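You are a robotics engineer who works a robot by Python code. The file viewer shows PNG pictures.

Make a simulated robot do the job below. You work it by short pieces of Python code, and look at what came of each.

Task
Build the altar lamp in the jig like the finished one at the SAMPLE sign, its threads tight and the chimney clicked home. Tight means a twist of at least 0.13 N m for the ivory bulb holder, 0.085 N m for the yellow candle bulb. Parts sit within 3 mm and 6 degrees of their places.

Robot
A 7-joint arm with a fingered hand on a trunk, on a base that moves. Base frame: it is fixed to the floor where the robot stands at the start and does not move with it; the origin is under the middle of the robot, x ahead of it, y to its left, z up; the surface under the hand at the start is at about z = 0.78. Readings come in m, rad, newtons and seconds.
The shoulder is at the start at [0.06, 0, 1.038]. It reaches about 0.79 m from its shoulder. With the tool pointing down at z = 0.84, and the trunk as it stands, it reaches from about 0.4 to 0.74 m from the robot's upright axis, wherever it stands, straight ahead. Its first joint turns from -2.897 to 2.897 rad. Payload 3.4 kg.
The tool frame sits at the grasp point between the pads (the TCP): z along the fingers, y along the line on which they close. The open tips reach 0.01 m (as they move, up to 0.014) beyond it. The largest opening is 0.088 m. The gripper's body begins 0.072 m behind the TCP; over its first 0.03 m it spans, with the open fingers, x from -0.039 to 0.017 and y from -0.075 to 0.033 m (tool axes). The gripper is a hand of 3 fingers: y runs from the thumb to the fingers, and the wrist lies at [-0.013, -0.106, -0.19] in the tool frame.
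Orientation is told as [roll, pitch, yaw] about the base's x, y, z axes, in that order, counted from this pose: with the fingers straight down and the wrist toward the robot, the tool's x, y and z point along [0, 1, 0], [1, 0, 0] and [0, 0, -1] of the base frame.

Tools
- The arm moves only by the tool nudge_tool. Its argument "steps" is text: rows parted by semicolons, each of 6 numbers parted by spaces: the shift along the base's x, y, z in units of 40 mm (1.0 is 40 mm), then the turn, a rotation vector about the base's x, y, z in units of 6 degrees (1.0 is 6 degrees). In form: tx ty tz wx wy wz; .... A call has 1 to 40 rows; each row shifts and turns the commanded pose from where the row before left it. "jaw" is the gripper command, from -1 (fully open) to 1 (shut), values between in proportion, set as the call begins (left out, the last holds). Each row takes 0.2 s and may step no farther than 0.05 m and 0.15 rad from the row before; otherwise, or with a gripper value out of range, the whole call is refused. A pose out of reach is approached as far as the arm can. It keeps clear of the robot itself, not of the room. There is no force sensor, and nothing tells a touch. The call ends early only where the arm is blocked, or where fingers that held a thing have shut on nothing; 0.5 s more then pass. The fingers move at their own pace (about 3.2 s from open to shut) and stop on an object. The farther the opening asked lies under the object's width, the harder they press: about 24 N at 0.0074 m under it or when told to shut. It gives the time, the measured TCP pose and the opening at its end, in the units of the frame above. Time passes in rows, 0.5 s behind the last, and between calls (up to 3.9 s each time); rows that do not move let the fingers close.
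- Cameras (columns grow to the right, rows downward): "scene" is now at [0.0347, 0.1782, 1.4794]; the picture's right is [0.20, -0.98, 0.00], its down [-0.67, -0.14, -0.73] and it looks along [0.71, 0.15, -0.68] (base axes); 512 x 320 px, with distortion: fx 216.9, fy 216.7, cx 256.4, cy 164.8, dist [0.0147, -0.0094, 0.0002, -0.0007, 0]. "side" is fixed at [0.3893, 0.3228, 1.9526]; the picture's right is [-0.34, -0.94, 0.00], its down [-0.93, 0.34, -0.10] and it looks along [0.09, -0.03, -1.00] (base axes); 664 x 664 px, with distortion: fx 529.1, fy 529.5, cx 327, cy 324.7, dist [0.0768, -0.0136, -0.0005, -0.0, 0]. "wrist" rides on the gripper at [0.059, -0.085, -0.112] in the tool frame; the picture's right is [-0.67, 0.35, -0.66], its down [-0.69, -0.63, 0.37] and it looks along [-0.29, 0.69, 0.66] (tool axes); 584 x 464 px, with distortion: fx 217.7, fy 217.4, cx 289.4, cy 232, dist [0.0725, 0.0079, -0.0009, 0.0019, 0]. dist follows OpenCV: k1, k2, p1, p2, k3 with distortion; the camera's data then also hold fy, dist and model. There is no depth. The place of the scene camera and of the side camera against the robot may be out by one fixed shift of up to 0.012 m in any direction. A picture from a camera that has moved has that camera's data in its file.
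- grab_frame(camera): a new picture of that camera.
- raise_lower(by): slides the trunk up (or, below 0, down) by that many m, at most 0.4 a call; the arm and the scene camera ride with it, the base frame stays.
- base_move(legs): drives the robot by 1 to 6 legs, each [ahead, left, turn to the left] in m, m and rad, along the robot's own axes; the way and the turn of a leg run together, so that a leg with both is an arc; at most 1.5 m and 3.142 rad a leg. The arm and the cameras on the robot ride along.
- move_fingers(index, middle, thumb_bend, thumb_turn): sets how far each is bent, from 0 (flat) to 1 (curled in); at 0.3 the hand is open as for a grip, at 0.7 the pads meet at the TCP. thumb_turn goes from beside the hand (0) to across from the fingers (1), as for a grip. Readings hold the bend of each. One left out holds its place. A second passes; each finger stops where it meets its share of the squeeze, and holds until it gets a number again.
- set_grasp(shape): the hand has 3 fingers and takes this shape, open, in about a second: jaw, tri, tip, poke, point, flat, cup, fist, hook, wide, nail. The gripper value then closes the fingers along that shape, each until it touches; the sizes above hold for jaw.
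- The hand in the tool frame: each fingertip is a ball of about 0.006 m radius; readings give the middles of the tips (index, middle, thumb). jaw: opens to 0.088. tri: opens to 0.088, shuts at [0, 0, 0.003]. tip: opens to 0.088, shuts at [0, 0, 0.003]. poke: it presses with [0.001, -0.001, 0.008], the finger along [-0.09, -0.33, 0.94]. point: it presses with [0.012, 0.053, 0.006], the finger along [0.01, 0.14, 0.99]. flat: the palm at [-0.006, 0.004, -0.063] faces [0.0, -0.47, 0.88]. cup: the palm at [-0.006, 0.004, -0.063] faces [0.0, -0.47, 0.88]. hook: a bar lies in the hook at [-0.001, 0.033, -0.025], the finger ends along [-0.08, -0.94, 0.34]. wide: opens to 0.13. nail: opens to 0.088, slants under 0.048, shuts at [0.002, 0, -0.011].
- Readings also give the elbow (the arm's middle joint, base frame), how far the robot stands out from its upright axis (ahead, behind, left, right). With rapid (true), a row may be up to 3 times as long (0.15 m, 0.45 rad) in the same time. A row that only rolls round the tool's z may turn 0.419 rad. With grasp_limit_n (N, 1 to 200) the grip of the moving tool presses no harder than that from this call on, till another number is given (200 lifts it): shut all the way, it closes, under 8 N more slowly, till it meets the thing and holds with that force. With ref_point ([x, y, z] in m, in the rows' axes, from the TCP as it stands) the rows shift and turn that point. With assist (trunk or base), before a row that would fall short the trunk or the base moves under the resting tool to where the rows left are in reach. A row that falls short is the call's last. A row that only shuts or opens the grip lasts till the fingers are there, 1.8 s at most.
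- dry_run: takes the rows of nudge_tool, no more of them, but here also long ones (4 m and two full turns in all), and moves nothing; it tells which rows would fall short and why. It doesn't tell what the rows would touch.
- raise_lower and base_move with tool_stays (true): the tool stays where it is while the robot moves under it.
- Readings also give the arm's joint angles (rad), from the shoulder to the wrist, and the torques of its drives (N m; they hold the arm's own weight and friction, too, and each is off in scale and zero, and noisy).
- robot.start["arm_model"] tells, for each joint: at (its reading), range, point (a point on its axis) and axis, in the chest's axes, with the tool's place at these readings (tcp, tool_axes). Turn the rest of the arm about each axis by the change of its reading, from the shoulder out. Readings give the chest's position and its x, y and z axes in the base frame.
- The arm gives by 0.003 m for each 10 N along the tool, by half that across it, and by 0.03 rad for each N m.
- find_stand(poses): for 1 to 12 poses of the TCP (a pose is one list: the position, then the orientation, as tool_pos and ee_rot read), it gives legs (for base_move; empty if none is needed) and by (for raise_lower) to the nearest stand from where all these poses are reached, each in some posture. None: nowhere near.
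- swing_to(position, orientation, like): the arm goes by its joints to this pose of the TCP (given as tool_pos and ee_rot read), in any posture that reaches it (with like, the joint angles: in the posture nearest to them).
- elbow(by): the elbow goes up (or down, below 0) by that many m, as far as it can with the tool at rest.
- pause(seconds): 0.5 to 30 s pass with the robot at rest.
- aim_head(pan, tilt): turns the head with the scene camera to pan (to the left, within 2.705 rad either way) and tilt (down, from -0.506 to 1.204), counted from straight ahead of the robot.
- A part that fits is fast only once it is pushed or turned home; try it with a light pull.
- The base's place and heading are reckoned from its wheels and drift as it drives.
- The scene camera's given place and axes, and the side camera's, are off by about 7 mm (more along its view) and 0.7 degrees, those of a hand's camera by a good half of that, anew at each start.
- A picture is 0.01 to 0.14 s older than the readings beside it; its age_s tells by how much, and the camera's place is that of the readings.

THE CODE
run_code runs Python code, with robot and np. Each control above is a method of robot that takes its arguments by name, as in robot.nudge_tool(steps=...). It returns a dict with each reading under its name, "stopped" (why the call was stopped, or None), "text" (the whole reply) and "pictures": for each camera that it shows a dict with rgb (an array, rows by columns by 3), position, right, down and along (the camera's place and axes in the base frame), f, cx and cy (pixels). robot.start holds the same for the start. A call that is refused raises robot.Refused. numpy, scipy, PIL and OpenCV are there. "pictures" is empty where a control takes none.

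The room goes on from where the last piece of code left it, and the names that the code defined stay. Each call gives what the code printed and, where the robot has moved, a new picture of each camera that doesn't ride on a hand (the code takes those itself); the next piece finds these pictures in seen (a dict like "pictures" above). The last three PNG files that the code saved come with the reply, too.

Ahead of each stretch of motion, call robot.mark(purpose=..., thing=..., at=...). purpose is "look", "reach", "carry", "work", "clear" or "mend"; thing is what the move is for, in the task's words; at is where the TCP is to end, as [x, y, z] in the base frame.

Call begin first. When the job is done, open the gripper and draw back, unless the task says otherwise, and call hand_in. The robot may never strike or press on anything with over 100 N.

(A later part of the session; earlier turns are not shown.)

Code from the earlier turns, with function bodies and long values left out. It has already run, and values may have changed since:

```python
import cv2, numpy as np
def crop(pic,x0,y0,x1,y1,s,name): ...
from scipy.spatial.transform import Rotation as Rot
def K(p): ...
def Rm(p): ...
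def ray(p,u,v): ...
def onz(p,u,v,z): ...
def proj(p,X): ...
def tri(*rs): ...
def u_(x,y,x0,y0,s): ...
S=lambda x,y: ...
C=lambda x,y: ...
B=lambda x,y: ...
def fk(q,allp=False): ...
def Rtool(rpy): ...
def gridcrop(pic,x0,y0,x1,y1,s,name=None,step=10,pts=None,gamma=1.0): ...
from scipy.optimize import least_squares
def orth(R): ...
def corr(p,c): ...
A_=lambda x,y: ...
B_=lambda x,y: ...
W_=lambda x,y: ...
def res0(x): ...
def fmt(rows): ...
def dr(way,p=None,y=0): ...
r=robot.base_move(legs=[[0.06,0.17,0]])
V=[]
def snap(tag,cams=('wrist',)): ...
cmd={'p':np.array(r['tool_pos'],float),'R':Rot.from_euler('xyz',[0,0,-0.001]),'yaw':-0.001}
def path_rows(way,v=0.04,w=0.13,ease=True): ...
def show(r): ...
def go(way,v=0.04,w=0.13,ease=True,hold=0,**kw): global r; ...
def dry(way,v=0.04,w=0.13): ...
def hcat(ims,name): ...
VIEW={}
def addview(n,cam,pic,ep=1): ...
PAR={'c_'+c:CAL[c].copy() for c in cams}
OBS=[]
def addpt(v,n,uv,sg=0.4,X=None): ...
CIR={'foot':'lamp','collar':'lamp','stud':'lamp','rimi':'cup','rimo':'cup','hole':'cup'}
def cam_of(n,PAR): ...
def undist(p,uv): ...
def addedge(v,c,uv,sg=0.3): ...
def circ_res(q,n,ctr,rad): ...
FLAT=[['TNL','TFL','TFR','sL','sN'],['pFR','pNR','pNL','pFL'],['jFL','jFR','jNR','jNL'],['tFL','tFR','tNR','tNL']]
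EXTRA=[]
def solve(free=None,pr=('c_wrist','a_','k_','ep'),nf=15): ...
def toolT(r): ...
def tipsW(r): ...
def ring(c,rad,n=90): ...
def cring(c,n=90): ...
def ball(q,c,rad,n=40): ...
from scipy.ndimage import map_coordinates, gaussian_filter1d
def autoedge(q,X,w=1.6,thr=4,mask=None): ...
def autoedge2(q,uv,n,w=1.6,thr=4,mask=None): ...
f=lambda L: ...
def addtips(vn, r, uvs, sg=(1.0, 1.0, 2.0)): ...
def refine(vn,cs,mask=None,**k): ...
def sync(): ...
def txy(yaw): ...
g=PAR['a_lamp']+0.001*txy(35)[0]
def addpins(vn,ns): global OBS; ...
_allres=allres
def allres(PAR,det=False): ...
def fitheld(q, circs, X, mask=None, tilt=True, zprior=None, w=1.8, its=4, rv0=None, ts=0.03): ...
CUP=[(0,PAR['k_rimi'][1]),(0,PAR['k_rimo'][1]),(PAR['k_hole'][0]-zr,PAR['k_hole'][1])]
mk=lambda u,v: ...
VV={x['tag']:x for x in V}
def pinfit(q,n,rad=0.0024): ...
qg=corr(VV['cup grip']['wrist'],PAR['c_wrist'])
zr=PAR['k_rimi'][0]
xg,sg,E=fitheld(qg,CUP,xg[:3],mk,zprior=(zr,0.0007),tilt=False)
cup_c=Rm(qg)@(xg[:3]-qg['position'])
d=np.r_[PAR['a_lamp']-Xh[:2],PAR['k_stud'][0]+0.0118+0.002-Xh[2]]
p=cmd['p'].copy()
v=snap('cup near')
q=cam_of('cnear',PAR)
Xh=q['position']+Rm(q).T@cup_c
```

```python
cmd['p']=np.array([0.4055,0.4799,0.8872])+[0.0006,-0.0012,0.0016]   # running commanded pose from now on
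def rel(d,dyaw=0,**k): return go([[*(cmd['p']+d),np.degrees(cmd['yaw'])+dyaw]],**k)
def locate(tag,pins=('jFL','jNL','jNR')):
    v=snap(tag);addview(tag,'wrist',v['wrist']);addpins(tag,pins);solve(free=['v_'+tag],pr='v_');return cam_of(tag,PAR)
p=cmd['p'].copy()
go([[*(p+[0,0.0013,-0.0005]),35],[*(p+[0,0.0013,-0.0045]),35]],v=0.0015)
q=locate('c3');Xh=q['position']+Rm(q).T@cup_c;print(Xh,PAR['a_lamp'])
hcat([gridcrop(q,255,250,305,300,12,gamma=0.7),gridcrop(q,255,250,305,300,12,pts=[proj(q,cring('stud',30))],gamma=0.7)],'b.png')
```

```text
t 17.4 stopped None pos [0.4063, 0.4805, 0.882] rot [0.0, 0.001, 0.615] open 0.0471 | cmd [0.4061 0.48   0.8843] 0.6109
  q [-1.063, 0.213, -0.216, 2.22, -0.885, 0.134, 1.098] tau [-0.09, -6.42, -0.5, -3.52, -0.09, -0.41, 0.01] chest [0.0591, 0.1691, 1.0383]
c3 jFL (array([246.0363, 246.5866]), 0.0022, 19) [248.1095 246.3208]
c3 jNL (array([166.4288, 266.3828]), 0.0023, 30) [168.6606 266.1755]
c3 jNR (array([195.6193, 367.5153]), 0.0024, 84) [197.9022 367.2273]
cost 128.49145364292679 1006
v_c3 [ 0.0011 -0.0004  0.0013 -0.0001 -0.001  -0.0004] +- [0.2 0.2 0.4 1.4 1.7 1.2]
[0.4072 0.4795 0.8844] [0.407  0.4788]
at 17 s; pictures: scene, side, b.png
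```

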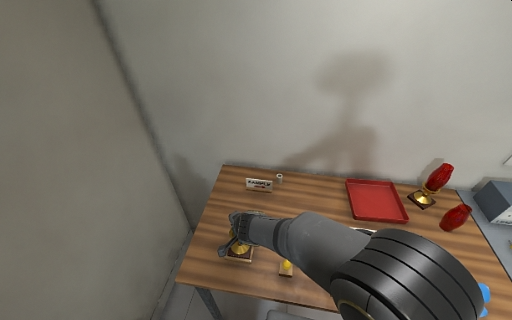

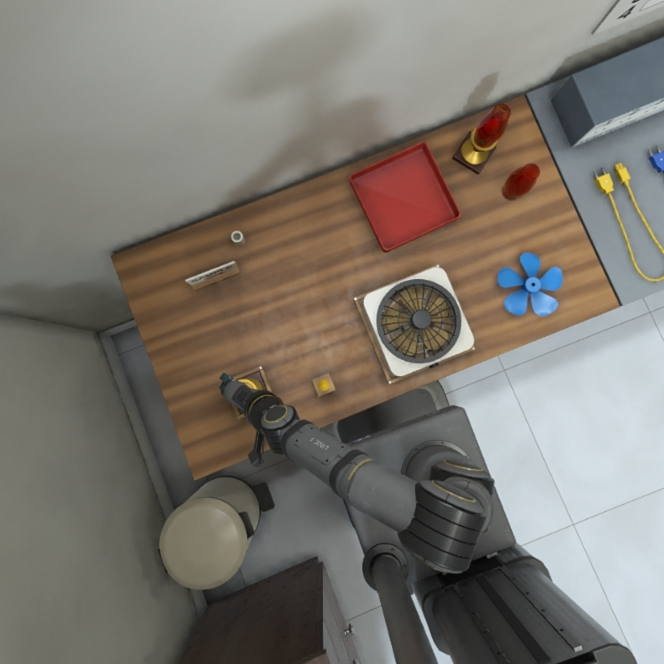

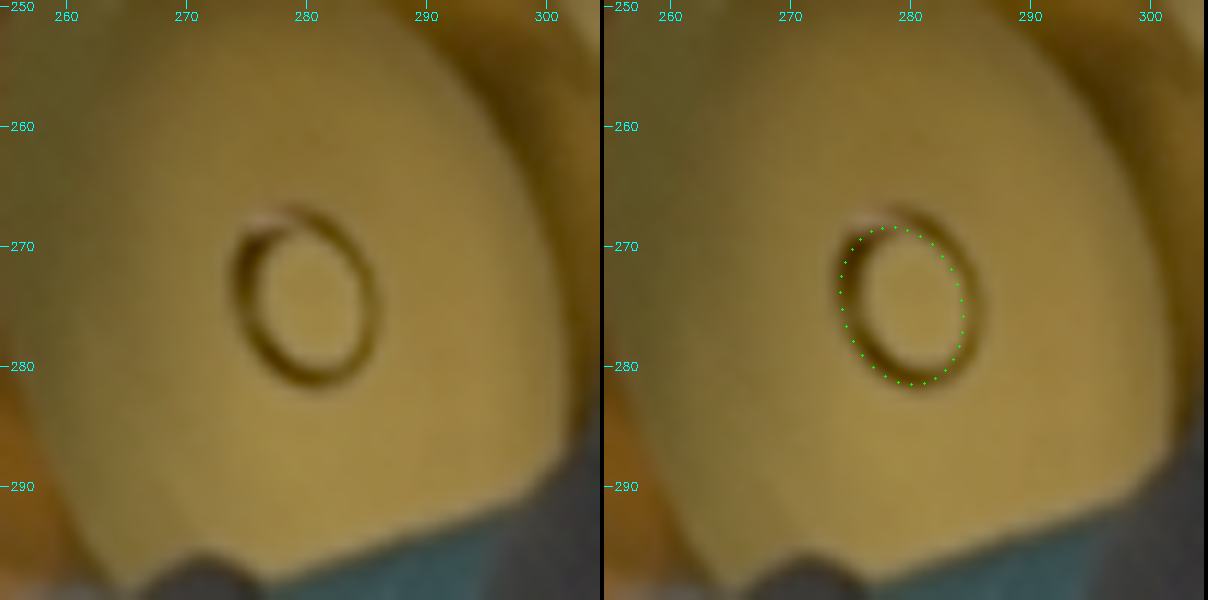

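```python
rel([0,-0.0005,-0.0132],v=0.004)
q=locate('c4');Xh=q['position']+Rm(q).T@cup_c;print(Xh,PAR['a_lamp'])
gridcrop(q,220,210,340,330,8,'b.png',pts=[proj(q,cring('stud',30))],gamma=0.7)
```

```text
t 18.8 stopped None pos [0.4074, 0.4802, 0.871] rot [0.0, 0.001, 0.615] open 0.0471 | cmd [0.4061 0.4795 0.8711] 0.6109
  q [-1.176, 0.26, -0.342, 2.224, -0.981, 0.082, 1.216] tau [-0.1, -6.44, -0.9, -3.72, -0.16, -0.28, 0.0] chest [0.0589, 0.1692, 1.0383]
c4 jFL (array([251.6174, 242.4203]), 0.0022, 21) [251.8575 242.5501]
c4 jNL (array([170.3792, 261.3558]), 0.0022, 29) [169.7942 261.8266]
c4 jNR (array([201.3745, 367.4083]), 0.0024, 83) [200.5099 368.0676]
cost 132.15813239003694 1018
v_c4 [-0.0005 -0.0002  0.0001  0.0003 -0.0004 -0.0008] +- [0.2 0.2 0.3 1.5 1.5 1.3]
[0.4078 0.4789 0.8719] [0.407  0.4788]
at 19 s; pictures: scene, side, b.png
```

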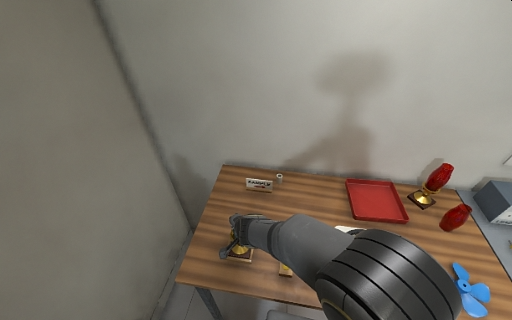

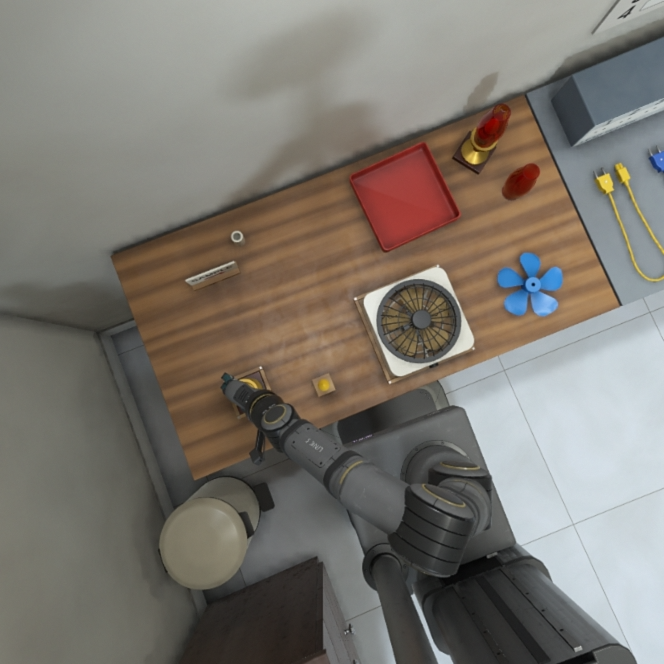

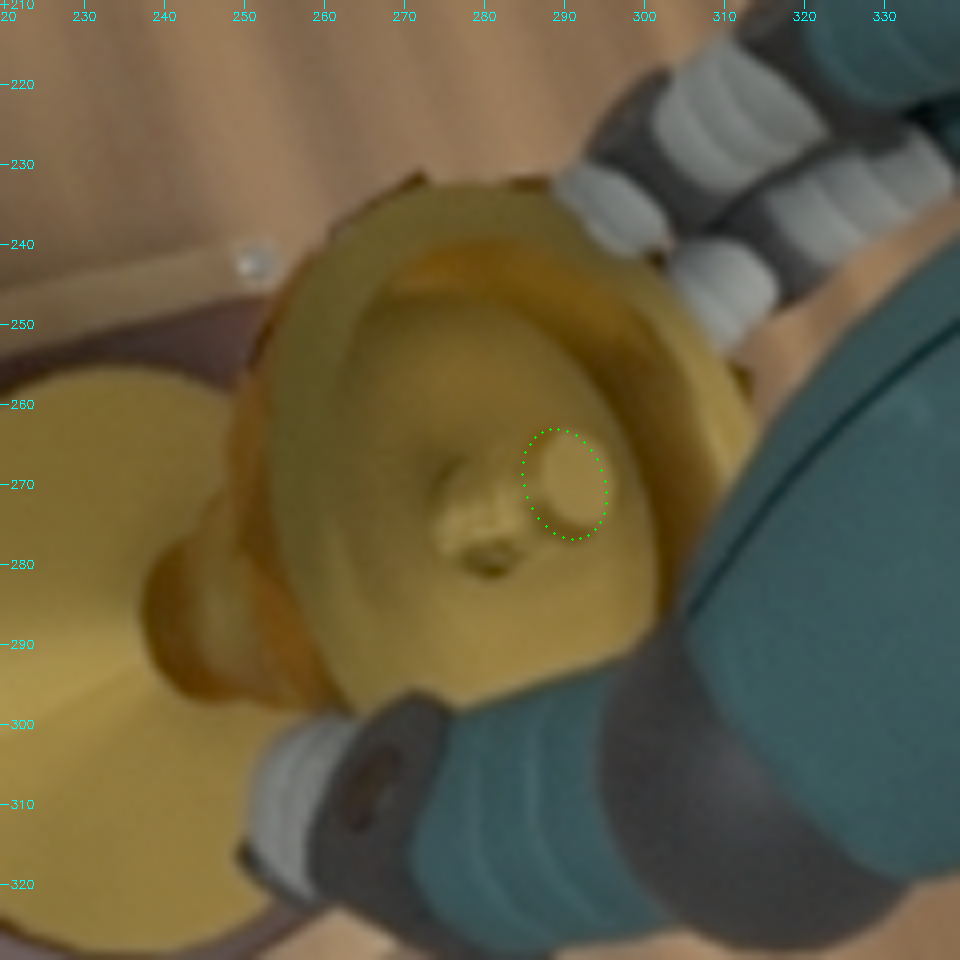

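```python
p=cmd['p'].copy()
robot.mark(purpose='clear',thing='brass cup',at=[float(p[0]),float(p[1]),0.905])
go([[p[0],p[1],p[2]-0.001,35]],jaw=-0.58,hold=1)
q=locate('c5');gridcrop(q,220,210,340,330,6,'c.png',gamma=0.7)
assert r['opening']>0.064
H=PAR['p_holder'];print(H)
robot.mark(purpose='reach',thing='ivory bulb holder',at=[float(H[0]),float(H[1]),0.81])
way=[[p[0],p[1],0.90,35],[0.43,0.47,0.92,33],[0.60,0.41,0.91,24],[0.69,0.385,0.885,19]]
dry(way+[[H[0],H[1],0.85,19],[H[0],H[1],0.805,19]])
go(way,v=0.035)
v=snap('h1');addview('h1','wrist',v['wrist']);q=cam_of('h1',PAR)
gridcrop(q,0,0,584,464,2,'a.png',20,pts=[proj(q,H)])
gridcrop(q,220,210,320,310,9,'b.png',gamma=0.7)
```

```text
t 19.7 stopped None pos [0.4079, 0.4777, 0.868] rot [0.0, 0.001, 0.615] open 0.0642 | cmd [0.4061 0.4795 0.8701] 0.6109
  q [-1.203, 0.265, -0.37, 2.227, -0.995, 0.072, 1.234] tau [0.29, -6.43, -0.56, -3.39, -0.03, -0.25, -0.04] chest [0.059, 0.1691, 1.0383]
c5 jFL (array([252.162 , 240.8677]), 0.0022, 22) [251.8301 241.4283]
c5 jNL (array([170.406 , 259.3056]), 0.0023, 32) [169.3982 260.4186]
c5 jNR (array([201.8799, 365.7828]), 0.0024, 90) [200.4222 367.0531]
cost 136.28905659226385 1030
v_c5 [-0.0008 -0.0005 -0.0004  0.0002 -0.0003 -0.0008] +- [0.2 0.2 0.3 1.5 1.5 1.4]
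[0.7365 0.3909 0.8199]
every row is in reach
fingertips at the last pose, as now bent (base frame): [[0.77, 0.408, 0.8], [0.775, 0.394, 0.8], [0.7, 0.379, 0.801]]
t 23.2 stopped None pos [0.6901, 0.3844, 0.8859] rot [0.001, -0.003, 0.334] open 0.0706 | cmd [0.69  0.385 0.885] 0.3316
  q [-0.232, 0.817, 0.171, 1.251, -0.253, 0.44, 0.168] tau [-0.42, -12.3, 0.2, -4.14, -0.05, -0.59, 0.07] chest [0.0596, 0.169, 1.0383]
at 23 s; pictures: scene, side, c.png, a.png, b.png
```

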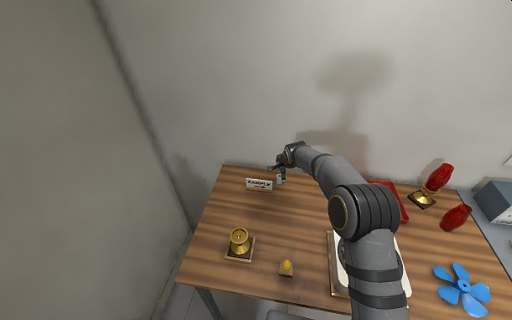

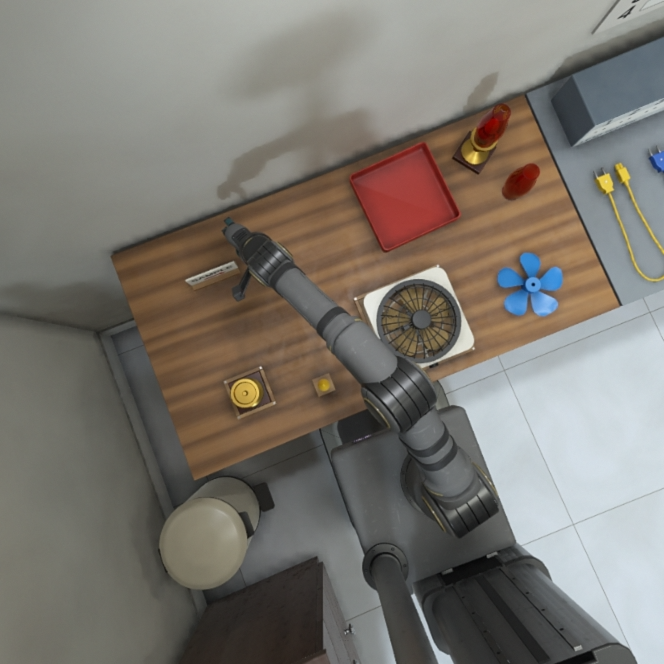

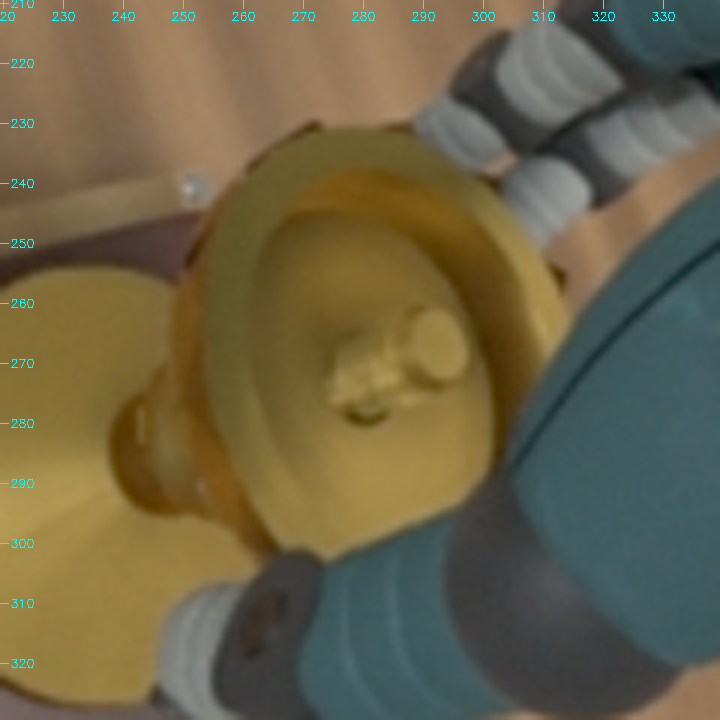

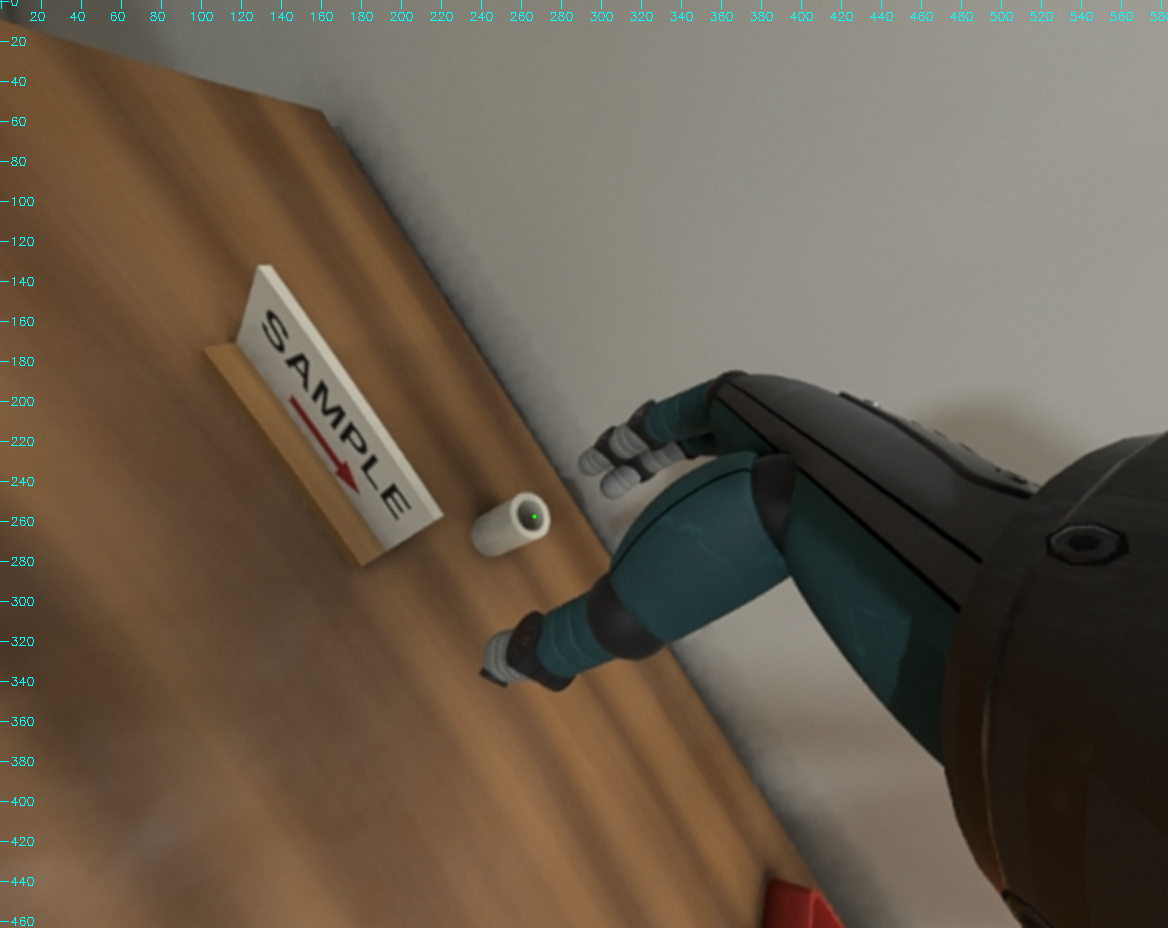

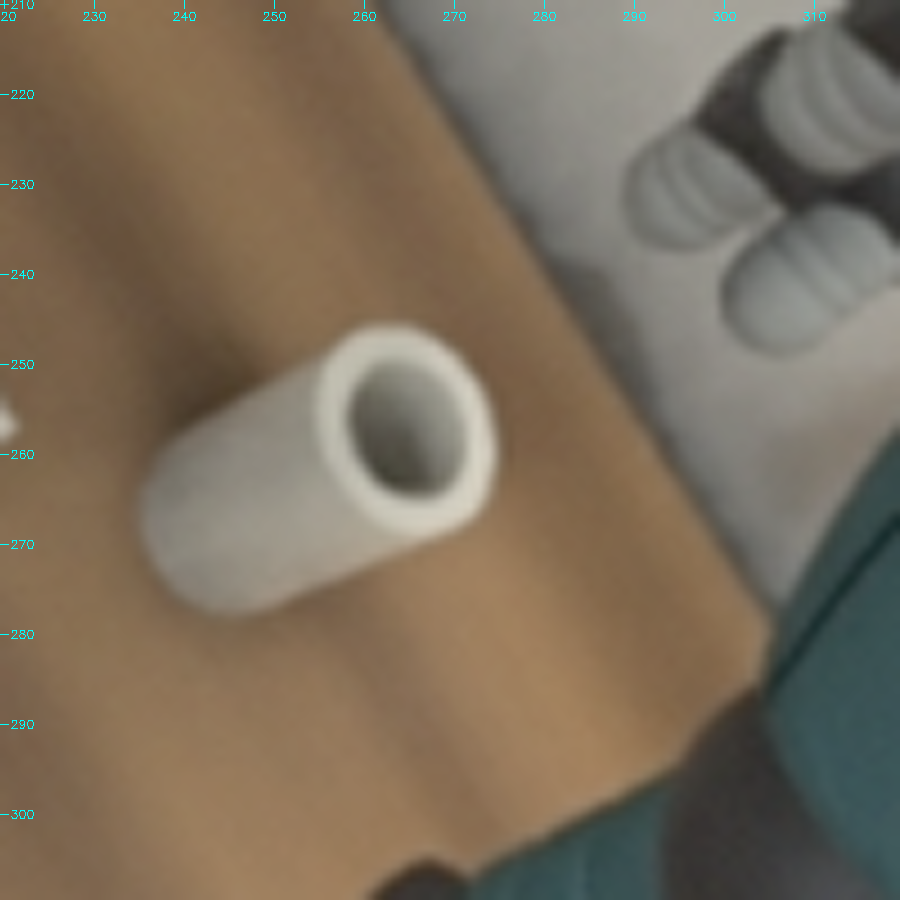

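```python
def allres(PAR,det=False):
    R=_allres(PAR,True)
    for n in VIEW: R['v'+n]=PAR['v_'+n]/np.repeat([.0008,.0018],3)
    return R if det else np.concatenate(list(R.values()))
PAR.update(a_hold=H[:2].copy(),k_hto=np.array([.82,.013]),k_hti=np.array([.82,.008]),k_hb=np.array([.78,.013]));CIR.update(hto='hold',hti='hold',hb='hold')
f=lambda L:[u_(x,y,220,210,9) for x,y in L]
addedge('h1','hto',f([(316,405),(390,324),(497,450),(425,535),(465,365),(345,490)]),0.4)
addedge('h1','hti',f([(348,415),(397,360),(467,440),(420,496)]),0.4)
addedge('h1','hb',f([(140,515),(160,580),(225,616),(158,458)]),0.5)
addpt('h1','TFL',u_(322,111,0,0,2),0.8)
EXTRA.append(lambda PAR,Q:np.r_[(PAR['k_hto'][0]-PAR['k_hti'][0])/.0002,(PAR['k_hto'][1]-PAR['k_hb'][1])/.0003,(PAR['p_holder']-np.r_[PAR['a_hold'],PAR['k_hto'][0]])/.0003,(PAR['k_hb'][0]-PAR['p_TFL'][2])/.0005,(PAR['k_hole'][0]-0.002-PAR['p_TFL'][2])/.001])
solve(pr=('c_w','a_','k_h','p_TFL'))
H=PAR['p_holder'];g=H[:2]+0.001*txy(19)[0]
go([[0.722,0.388,0.865,19],[*g,0.838,19]],v=0.02,jaw=-0.1)
v=snap('h2');addview('h2','wrist',v['wrist']);q=cam_of('h2',PAR)
gridcrop(q,220,225,330,335,9,'b.png',gamma=0.7,pts=[proj(q,cring(c,40)) for c in('hto','hti','hb')])
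```

```text
cost 124.29586747240226 1059
c_wrist [-0.0018  0.0006  0.0002  0.0024 -0.0005 -0.0031] +- [0.6 0.6 1.5 2.  1.6 1.8]
p_TFL [0.8001 0.6707 0.7787] +- [2.3 1.7 1.8]
a_lamp [0.4078 0.4789] +- [1.1 0.6]
a_cup [0.5127 0.5961] +- [1.4 0.8]
k_hole [0.7811 0.0054] +- [1.6 0. ]
a_hold [0.7368 0.3921] +- [1.8 0.9]
k_hto [0.8189 0.0127] +- [1.7 0.2]
k_hti [0.8189 0.0083] +- [1.7 0.2]
k_hb [0.7786 0.0126] +- [1.8 0.4]
t 24.7 stopped None pos [0.7374, 0.3934, 0.8367] rot [0.001, -0.001, 0.334] open 0.0479 | cmd [0.7365 0.3929 0.838 ] 0.3316
  q [-0.248, 1.147, 0.183, 0.829, -0.251, 0.534, 0.108] tau [-0.3, -13.01, 0.61, -4.44, -0.08, -0.6, 0.06] chest [0.0604, 0.1697, 1.0375]
at 25 s; pictures: scene, side, b.png
```

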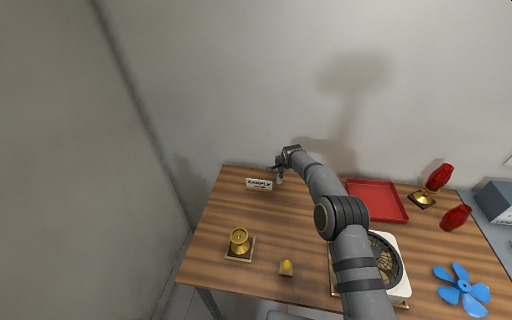

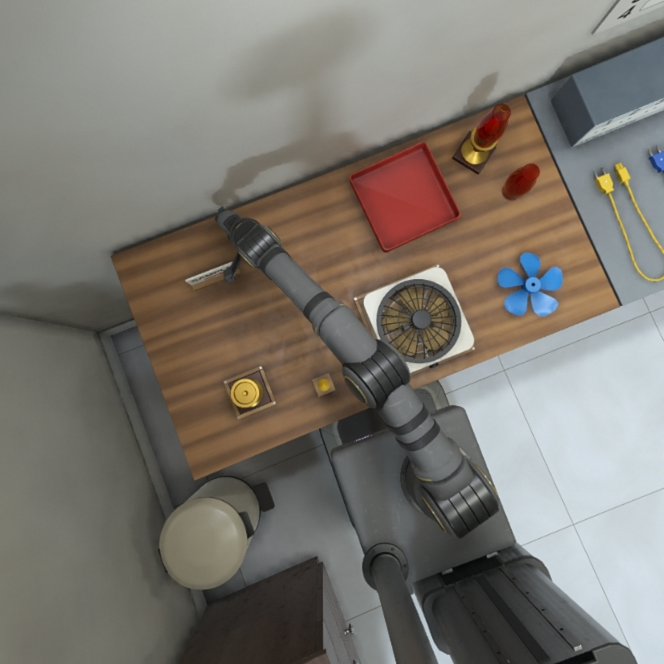

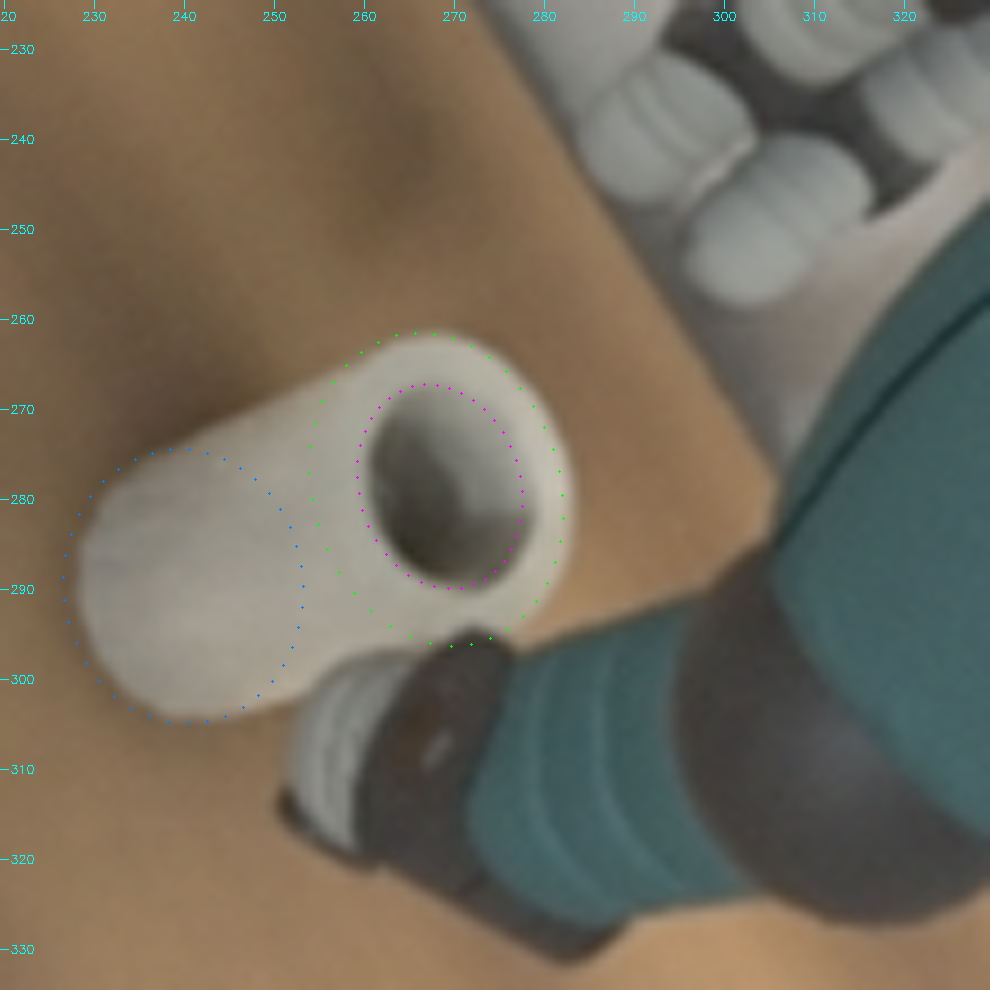

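```python
f=lambda L:[u_(x,y,220,225,9) for x,y in L]
addedge('h2','hti',f([(370,465),(437,383),(535,510),(470,592)]),0.4)
addedge('h2','hto',f([(435,330),(530,385),(574,510),(545,605)]),0.4)
addedge('h2','hb',f([(77,570),(105,675),(195,724),(105,485)]),0.4)
solve(free=['v_h2','v_h1','a_hold','k_hto','k_hti','k_hb','p_holder'],pr='zz')
refine('h2',['hti']);refine('h2',['hto'],mask=lambda u,v:u>261 and v<292);refine('h2',['hb'],mask=lambda u,v:u<235 or(u<245 and v>295))
refine('h1',['hti','hto']);refine('h1',['hb'],mask=lambda u,v:u<239 or(u<247 and v>272))
solve(pr=('c_w','a_','k_h','v_h'))
q=cam_of('h2',PAR)
def tcp_of(vn,r):
    # TCP as the corrected view places it
    pic=VIEW[vn][1];q0_=corr(pic,PAR['c_wrist']);q=cam_of(vn,PAR);M=Rm(q).T@Rm(q0_)
    p,R=toolT(r);return q['position']+M@(p-q0_['position']),M@R
pt,Rt=tcp_of('h2',r);print(pt,cmd['p'])
g=np.r_[PAR['a_hold']+0.0012*txy(19)[0]+0.0005*txy(19)[1],PAR['k_hto'][0]-0.0105];d=g-pt;print(d)
assert np.abs(d[:2]).max()<0.004
p=cmd['p'].copy()
go([[*(p+d*[1,1,0.4]),19],[*(p+d),19]],v=0.01,jaw=0.12)
v=snap('h3');addview('h3','wrist',v['wrist']);q=cam_of('h3',PAR);print(r['fingertips'])
gridcrop(q,220,215,330,325,9,'b.png',gamma=0.7,pts=[proj(q,cring(c,40)) for c in('hto','hti','hb')])
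```

```text
cost 126.18419037326927 1077
cost 134.63793108963893 1260
c_wrist [-0.0018  0.0006  0.0002  0.0023 -0.0004 -0.0028] +- [0.6 0.6 1.4 1.9 1.5 1.7]
a_lamp [0.4079 0.4789] +- [1.1 0.6]
a_cup [0.5127 0.596 ] +- [1.3 0.7]
k_hole [0.7811 0.0054] +- [1.6 0. ]
v_h1 [ 0.0004 -0.0007  0.0007  0.0003 -0.      0.0003] +- [0.6 0.6 0.7 1.6 1.7 1.8]
a_hold [0.737  0.3918] +- [1.6 0.8]
k_hto [0.8189 0.0126] +- [1.6 0.1]
k_hti [0.8189 0.0084] +- [1.6 0.1]
k_hb [0.7788 0.0122] +- [1.7 0.2]
v_h2 [-0.0004  0.0003 -0.0004  0.0001 -0.0001 -0.0001] +- [0.6 0.6 0.6 1.6 1.7 1.8]
[0.737  0.3937 0.8363] [0.7365 0.3929 0.838 ]
[ 0.     -0.0006 -0.0279]
t 26.2 stopped None pos [0.7345, 0.3909, 0.8069] rot [0.001, -0.001, 0.334] open 0.038 | cmd [0.7365 0.3923 0.8101] 0.3316
  q [-0.251, 1.196, 0.173, 0.834, -0.255, 0.478, 0.113] tau [0.35, -13.38, 0.86, -4.6, -0.04, -0.41, -0.05] chest [0.0604, 0.1697, 1.0375]
[[0.0051, 0.0244, 0.0039], [-0.0094, 0.0243, 0.0024], [-0.0001, -0.0266, 0.003]]
at 26 s; pictures: scene, side, b.png
```

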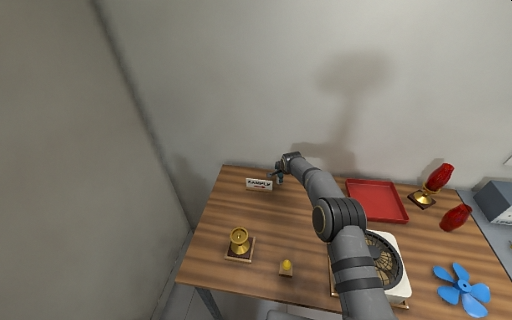

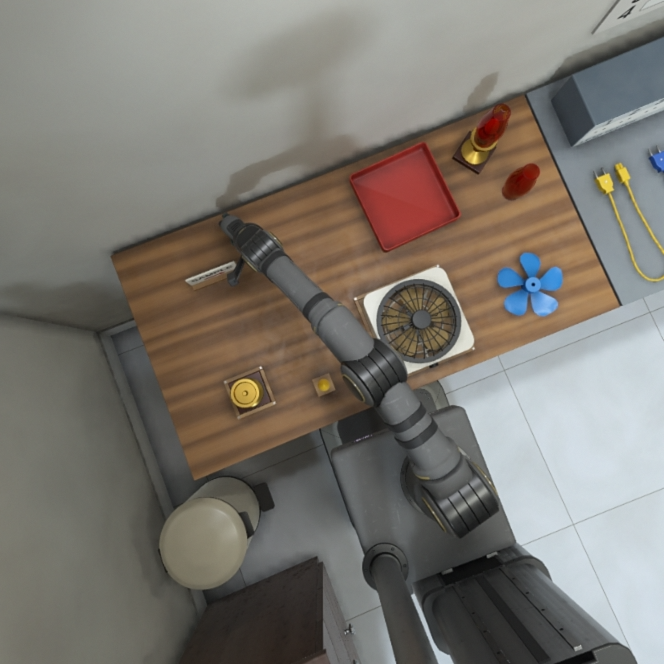

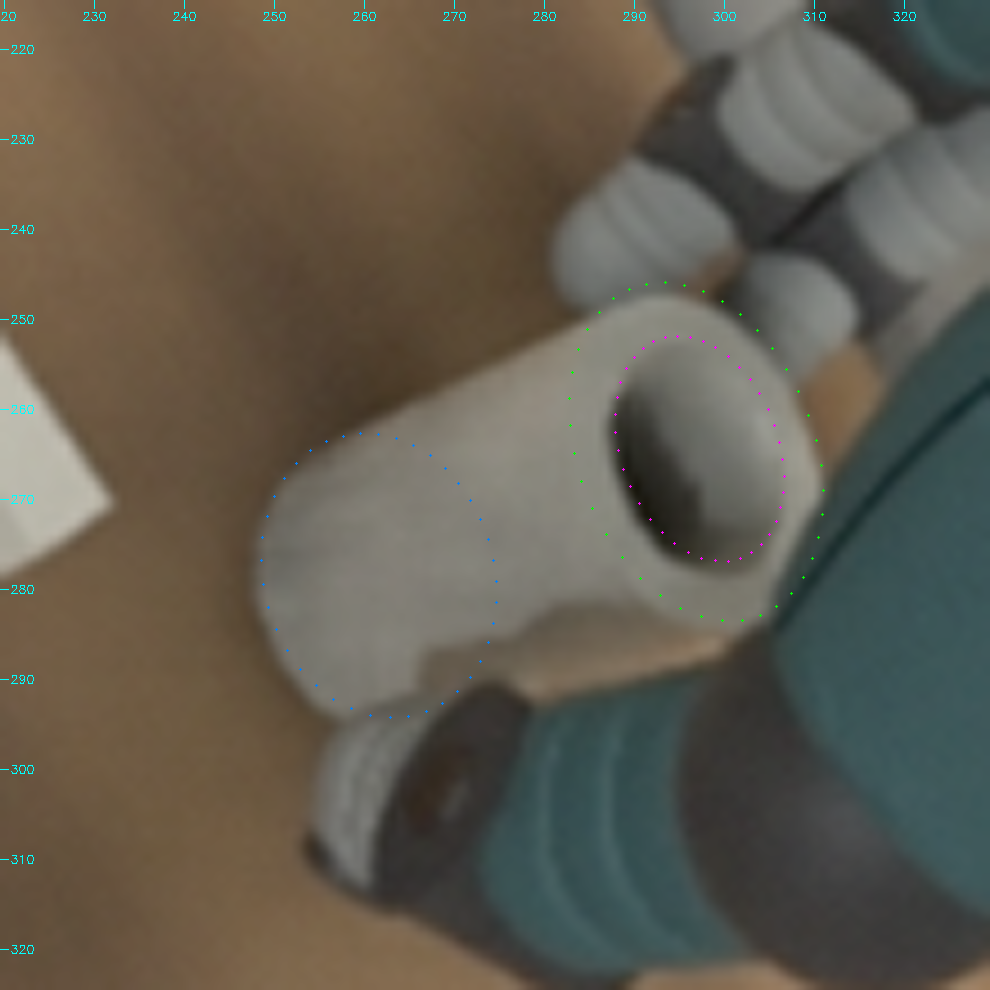

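```python
for i in range(2):
    refine('h3',['hti'],w=2);refine('h3',['hto'],mask=lambda u,v:u>288 and v<266,w=2);refine('h3',['hb'],mask=lambda u,v:u<255,w=2)
    solve(free=['v_h3'],pr='v_')
pt,Rt=tcp_of('h3',r);d=g-pt;print(pt,d);d[2]=0
assert np.abs(d).max()<0.003
rel(d*0.8,jaw=1,grasp_limit_n=14,hold=2)
print(r['fingertips'])
v=snap('h4');q=corr(v['wrist'],PAR['c_wrist'])
gridcrop(q,220,215,330,325,9,'b.png',gamma=0.7,pts=[proj(q,cring(c,40)) for c in('hto','hti','hb')])
```

```text
cost 144.31459540714795 1335
v_h3 [0.0009 0.0006 0.0001 0.0005 0.0002 0.    ] +- [0.2 0.1 0.2 1.6 1.7 1.8]
cost 169.93888242740795 1340
v_h3 [0.0007 0.0007 0.0004 0.0002 0.0001 0.    ] +- [0.2 0.1 0.2 1.6 1.7 1.8]
[0.7352 0.3916 0.8073] [0.0019 0.0015 0.0011]
t 27.3 stopped None pos [0.7383, 0.3931, 0.8094] rot [0.001, -0.001, 0.334] open 0.0174 | cmd [0.738  0.3935 0.8101] 0.3316
  q [-0.253, 1.21, 0.176, 0.805, -0.253, 0.494, 0.11] tau [0.03, -13.45, 0.67, -4.12, -0.03, -0.58, -0.02] chest [0.0603, 0.1697, 1.0375]
[[0.0048, 0.0152, 0.0042], [-0.0093, 0.0146, 0.003], [0.0003, -0.0175, 0.0034]]
at 27 s; pictures: scene, side, b.png
```

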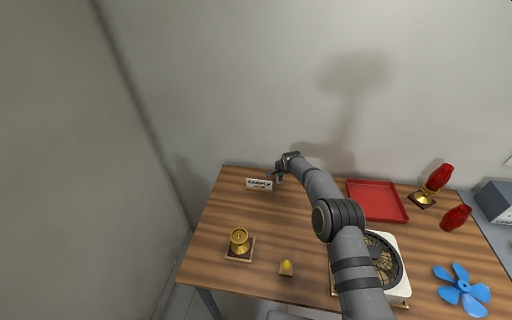

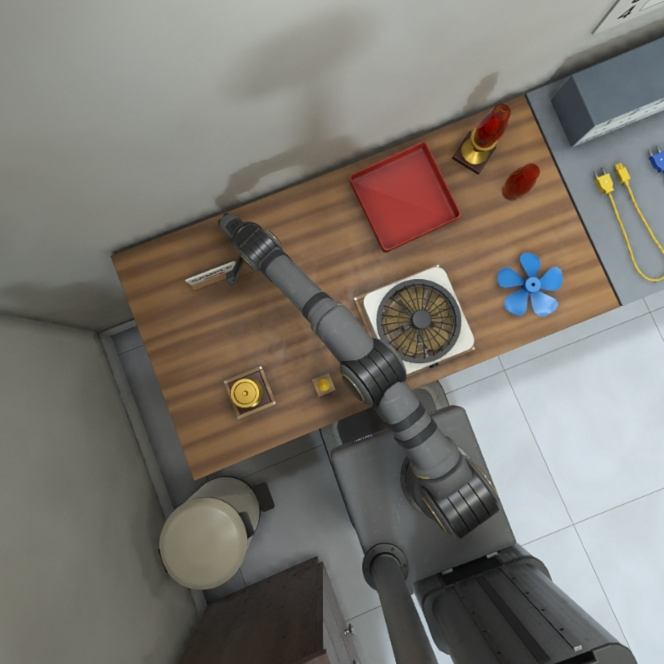

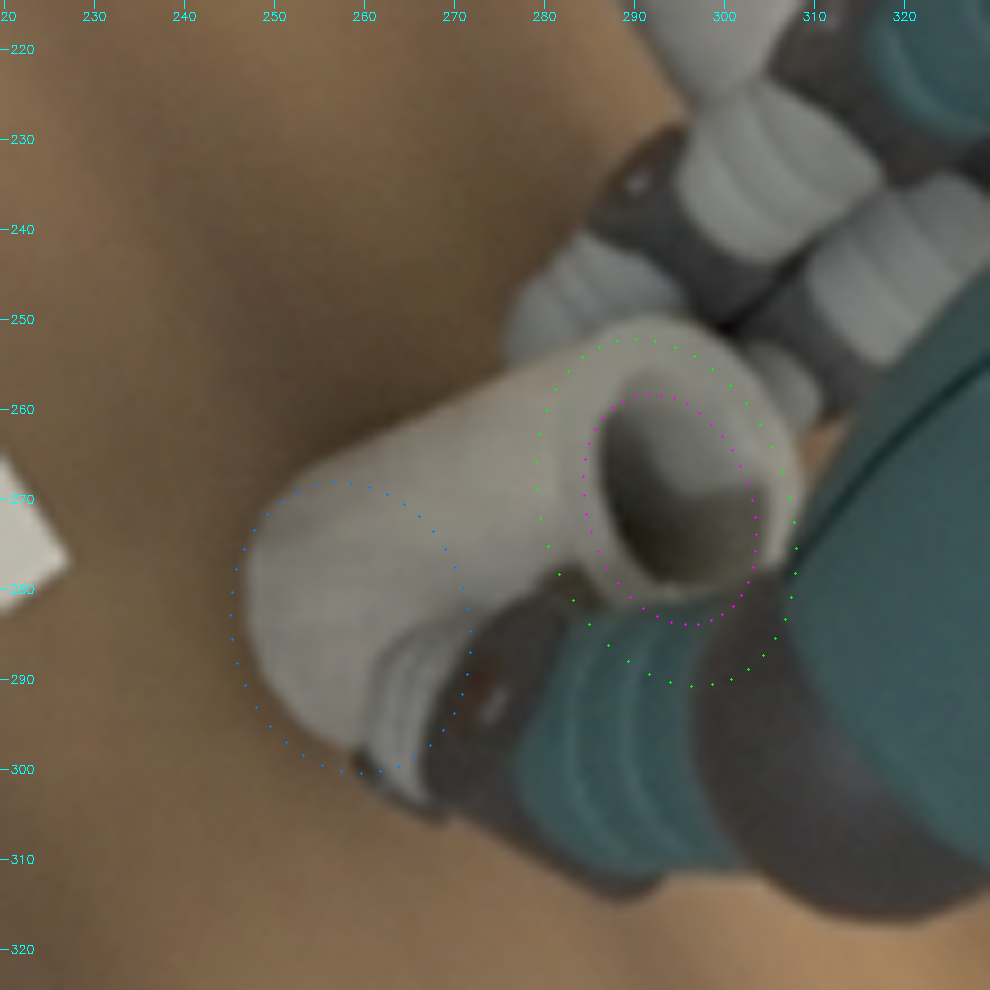

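```python
def heldpose_in_tool(pic,r,X,rv):
    p,R=toolT(r);return R.T@(X-p),R.T@Rot.from_rotvec([rv[0],rv[1],0]).as_matrix()[:,2]
HOL=[(0,0.0125,lambda u,v:u>287 and v<270),(0,0.0084,lambda u,v:u<290 or v>273),(-0.040,0.0123,lambda u,v:u<254 or(u<258 and v>290))]
v=V[-1];qg=corr(v['wrist'],PAR['c_wrist'])
X=np.r_[PAR['a_hold']+[0.002,0.001],PAR['k_hto'][0]]
for zp in (None,(PAR['k_hto'][0],0.0008)):
    xg,sg,E=fitheld(qg,HOL,X,zprior=zp,w=2.2);print(xg,sg,heldpose_in_tool(v['wrist'],r,xg[:3],xg[3:]))
gridcrop(qg,235,235,320,310,10,'b.png',gamma=0.7,pts=E)
L=PAR['a_lamp'];p=cmd['p'].copy()
Y0=175
way=[[p[0],p[1],0.83,19],[0.728,0.388,0.875,19],[0.68,0.388,0.915,28],[0.58,0.415,0.935,70],[0.47,0.457,0.935,135],[*L,0.922,Y0],[*L,0.912,Y0]]
print(len(path_rows(way)[0]))
print(dr(way+[[*L,0.90,Y0-20*i] for i in range(0,15)],p,cmd['yaw'])['text'])
```

```text
[ 0.739   0.3926  0.8194 -0.0064 -0.0004] [0.0003 0.0001 0.0003 0.0038 0.0045] (array([-0.0007,  0.0005, -0.01  ]), array([ 0.0072,  0.0027, -1.    ]))
[ 0.739   0.3926  0.8194 -0.0064 -0.0003] [0.0003 0.0001 0.0003 0.0038 0.0044] (array([-0.0007,  0.0005, -0.01  ]), array([ 0.0071,  0.0028, -1.    ]))
25
every row is in reach
fingertips at the last pose, as now bent (base frame): [[0.409, 0.463, 0.895], [0.395, 0.466, 0.896], [0.412, 0.496, 0.896]]
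at 27 s; pictures: scene, side, b.png
```

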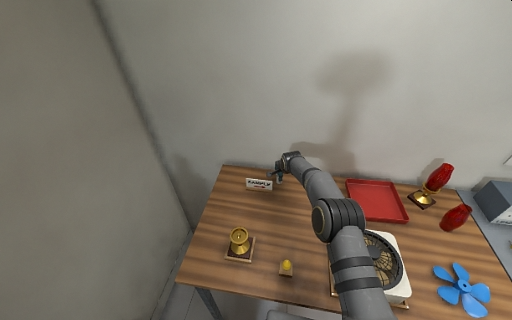

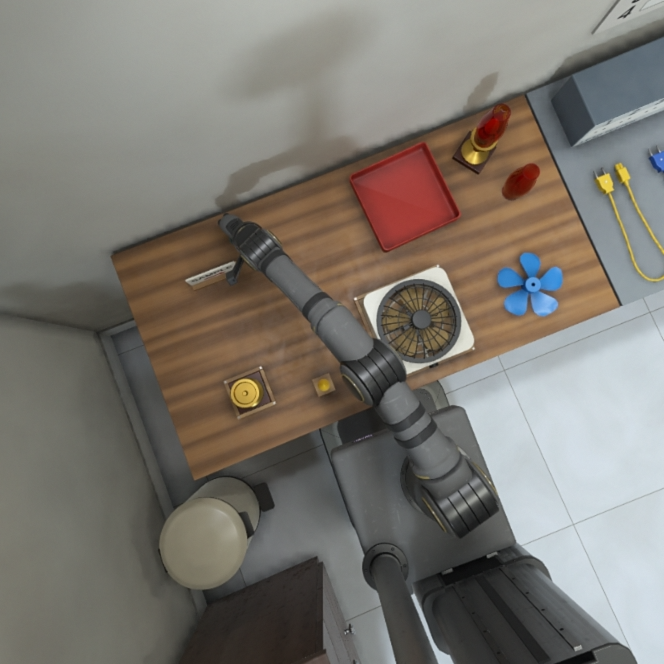

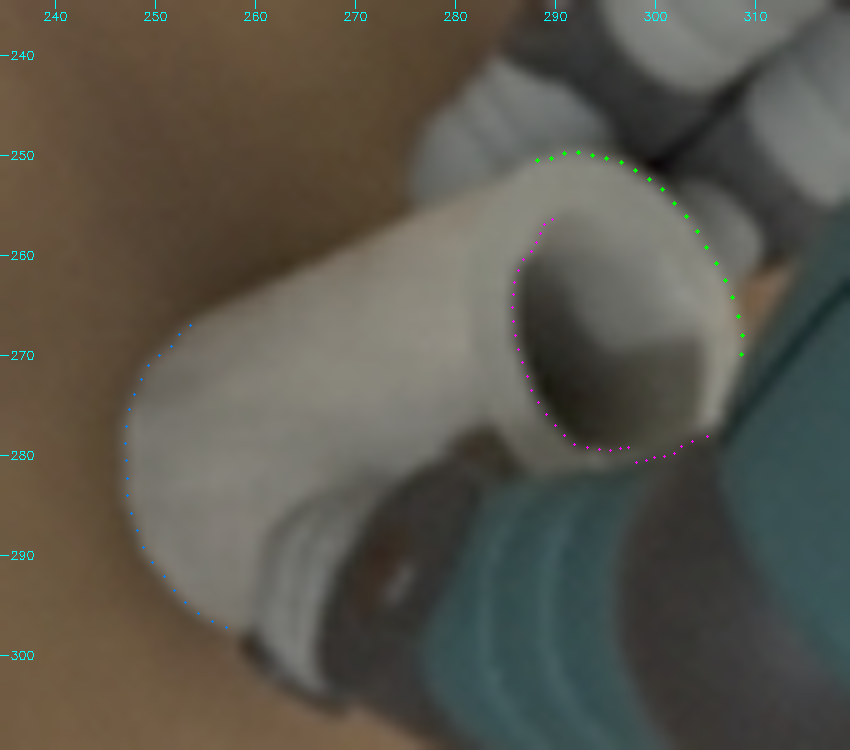

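```python
HOL[1]=(0,0.0084,lambda u,v:u<290 or(v>273 and u<297))
hold_c=Rm(qg)@(xg[:3]-qg['position'])
robot.mark(purpose='carry',thing='ivory bulb holder onto the stud',at=[float(L[0]),float(L[1]),0.90])
go(way)
v=snap('h5');addview('h5','wrist',v['wrist']);q=cam_of('h5',PAR)
gridcrop(q,130,200,350,390,5,'b.png',pts=[proj(q,cring(c)) for c in('foot','stud')]+[proj(q,[PAR['p_'+n] for n in FLAT[2]])],gamma=0.7)
gridcrop(q,0,0,584,464,2,'a.png',20)
```

```text
t 32.9 stopped None pos [0.4071, 0.479, 0.9126] rot [0.0, -0.001, 3.055] open 0.0174 | cmd [0.4079 0.4789 0.912 ] 3.0543
  q [-0.061, 1.107, 1.155, 1.223, -0.38, 1.627, -1.965] tau [0.62, -10.17, 4.43, -1.81, 0.39, 0.1, -0.02] chest [0.0602, 0.1698, 1.0374]
at 33 s; pictures: scene, side, b.png, a.png
```

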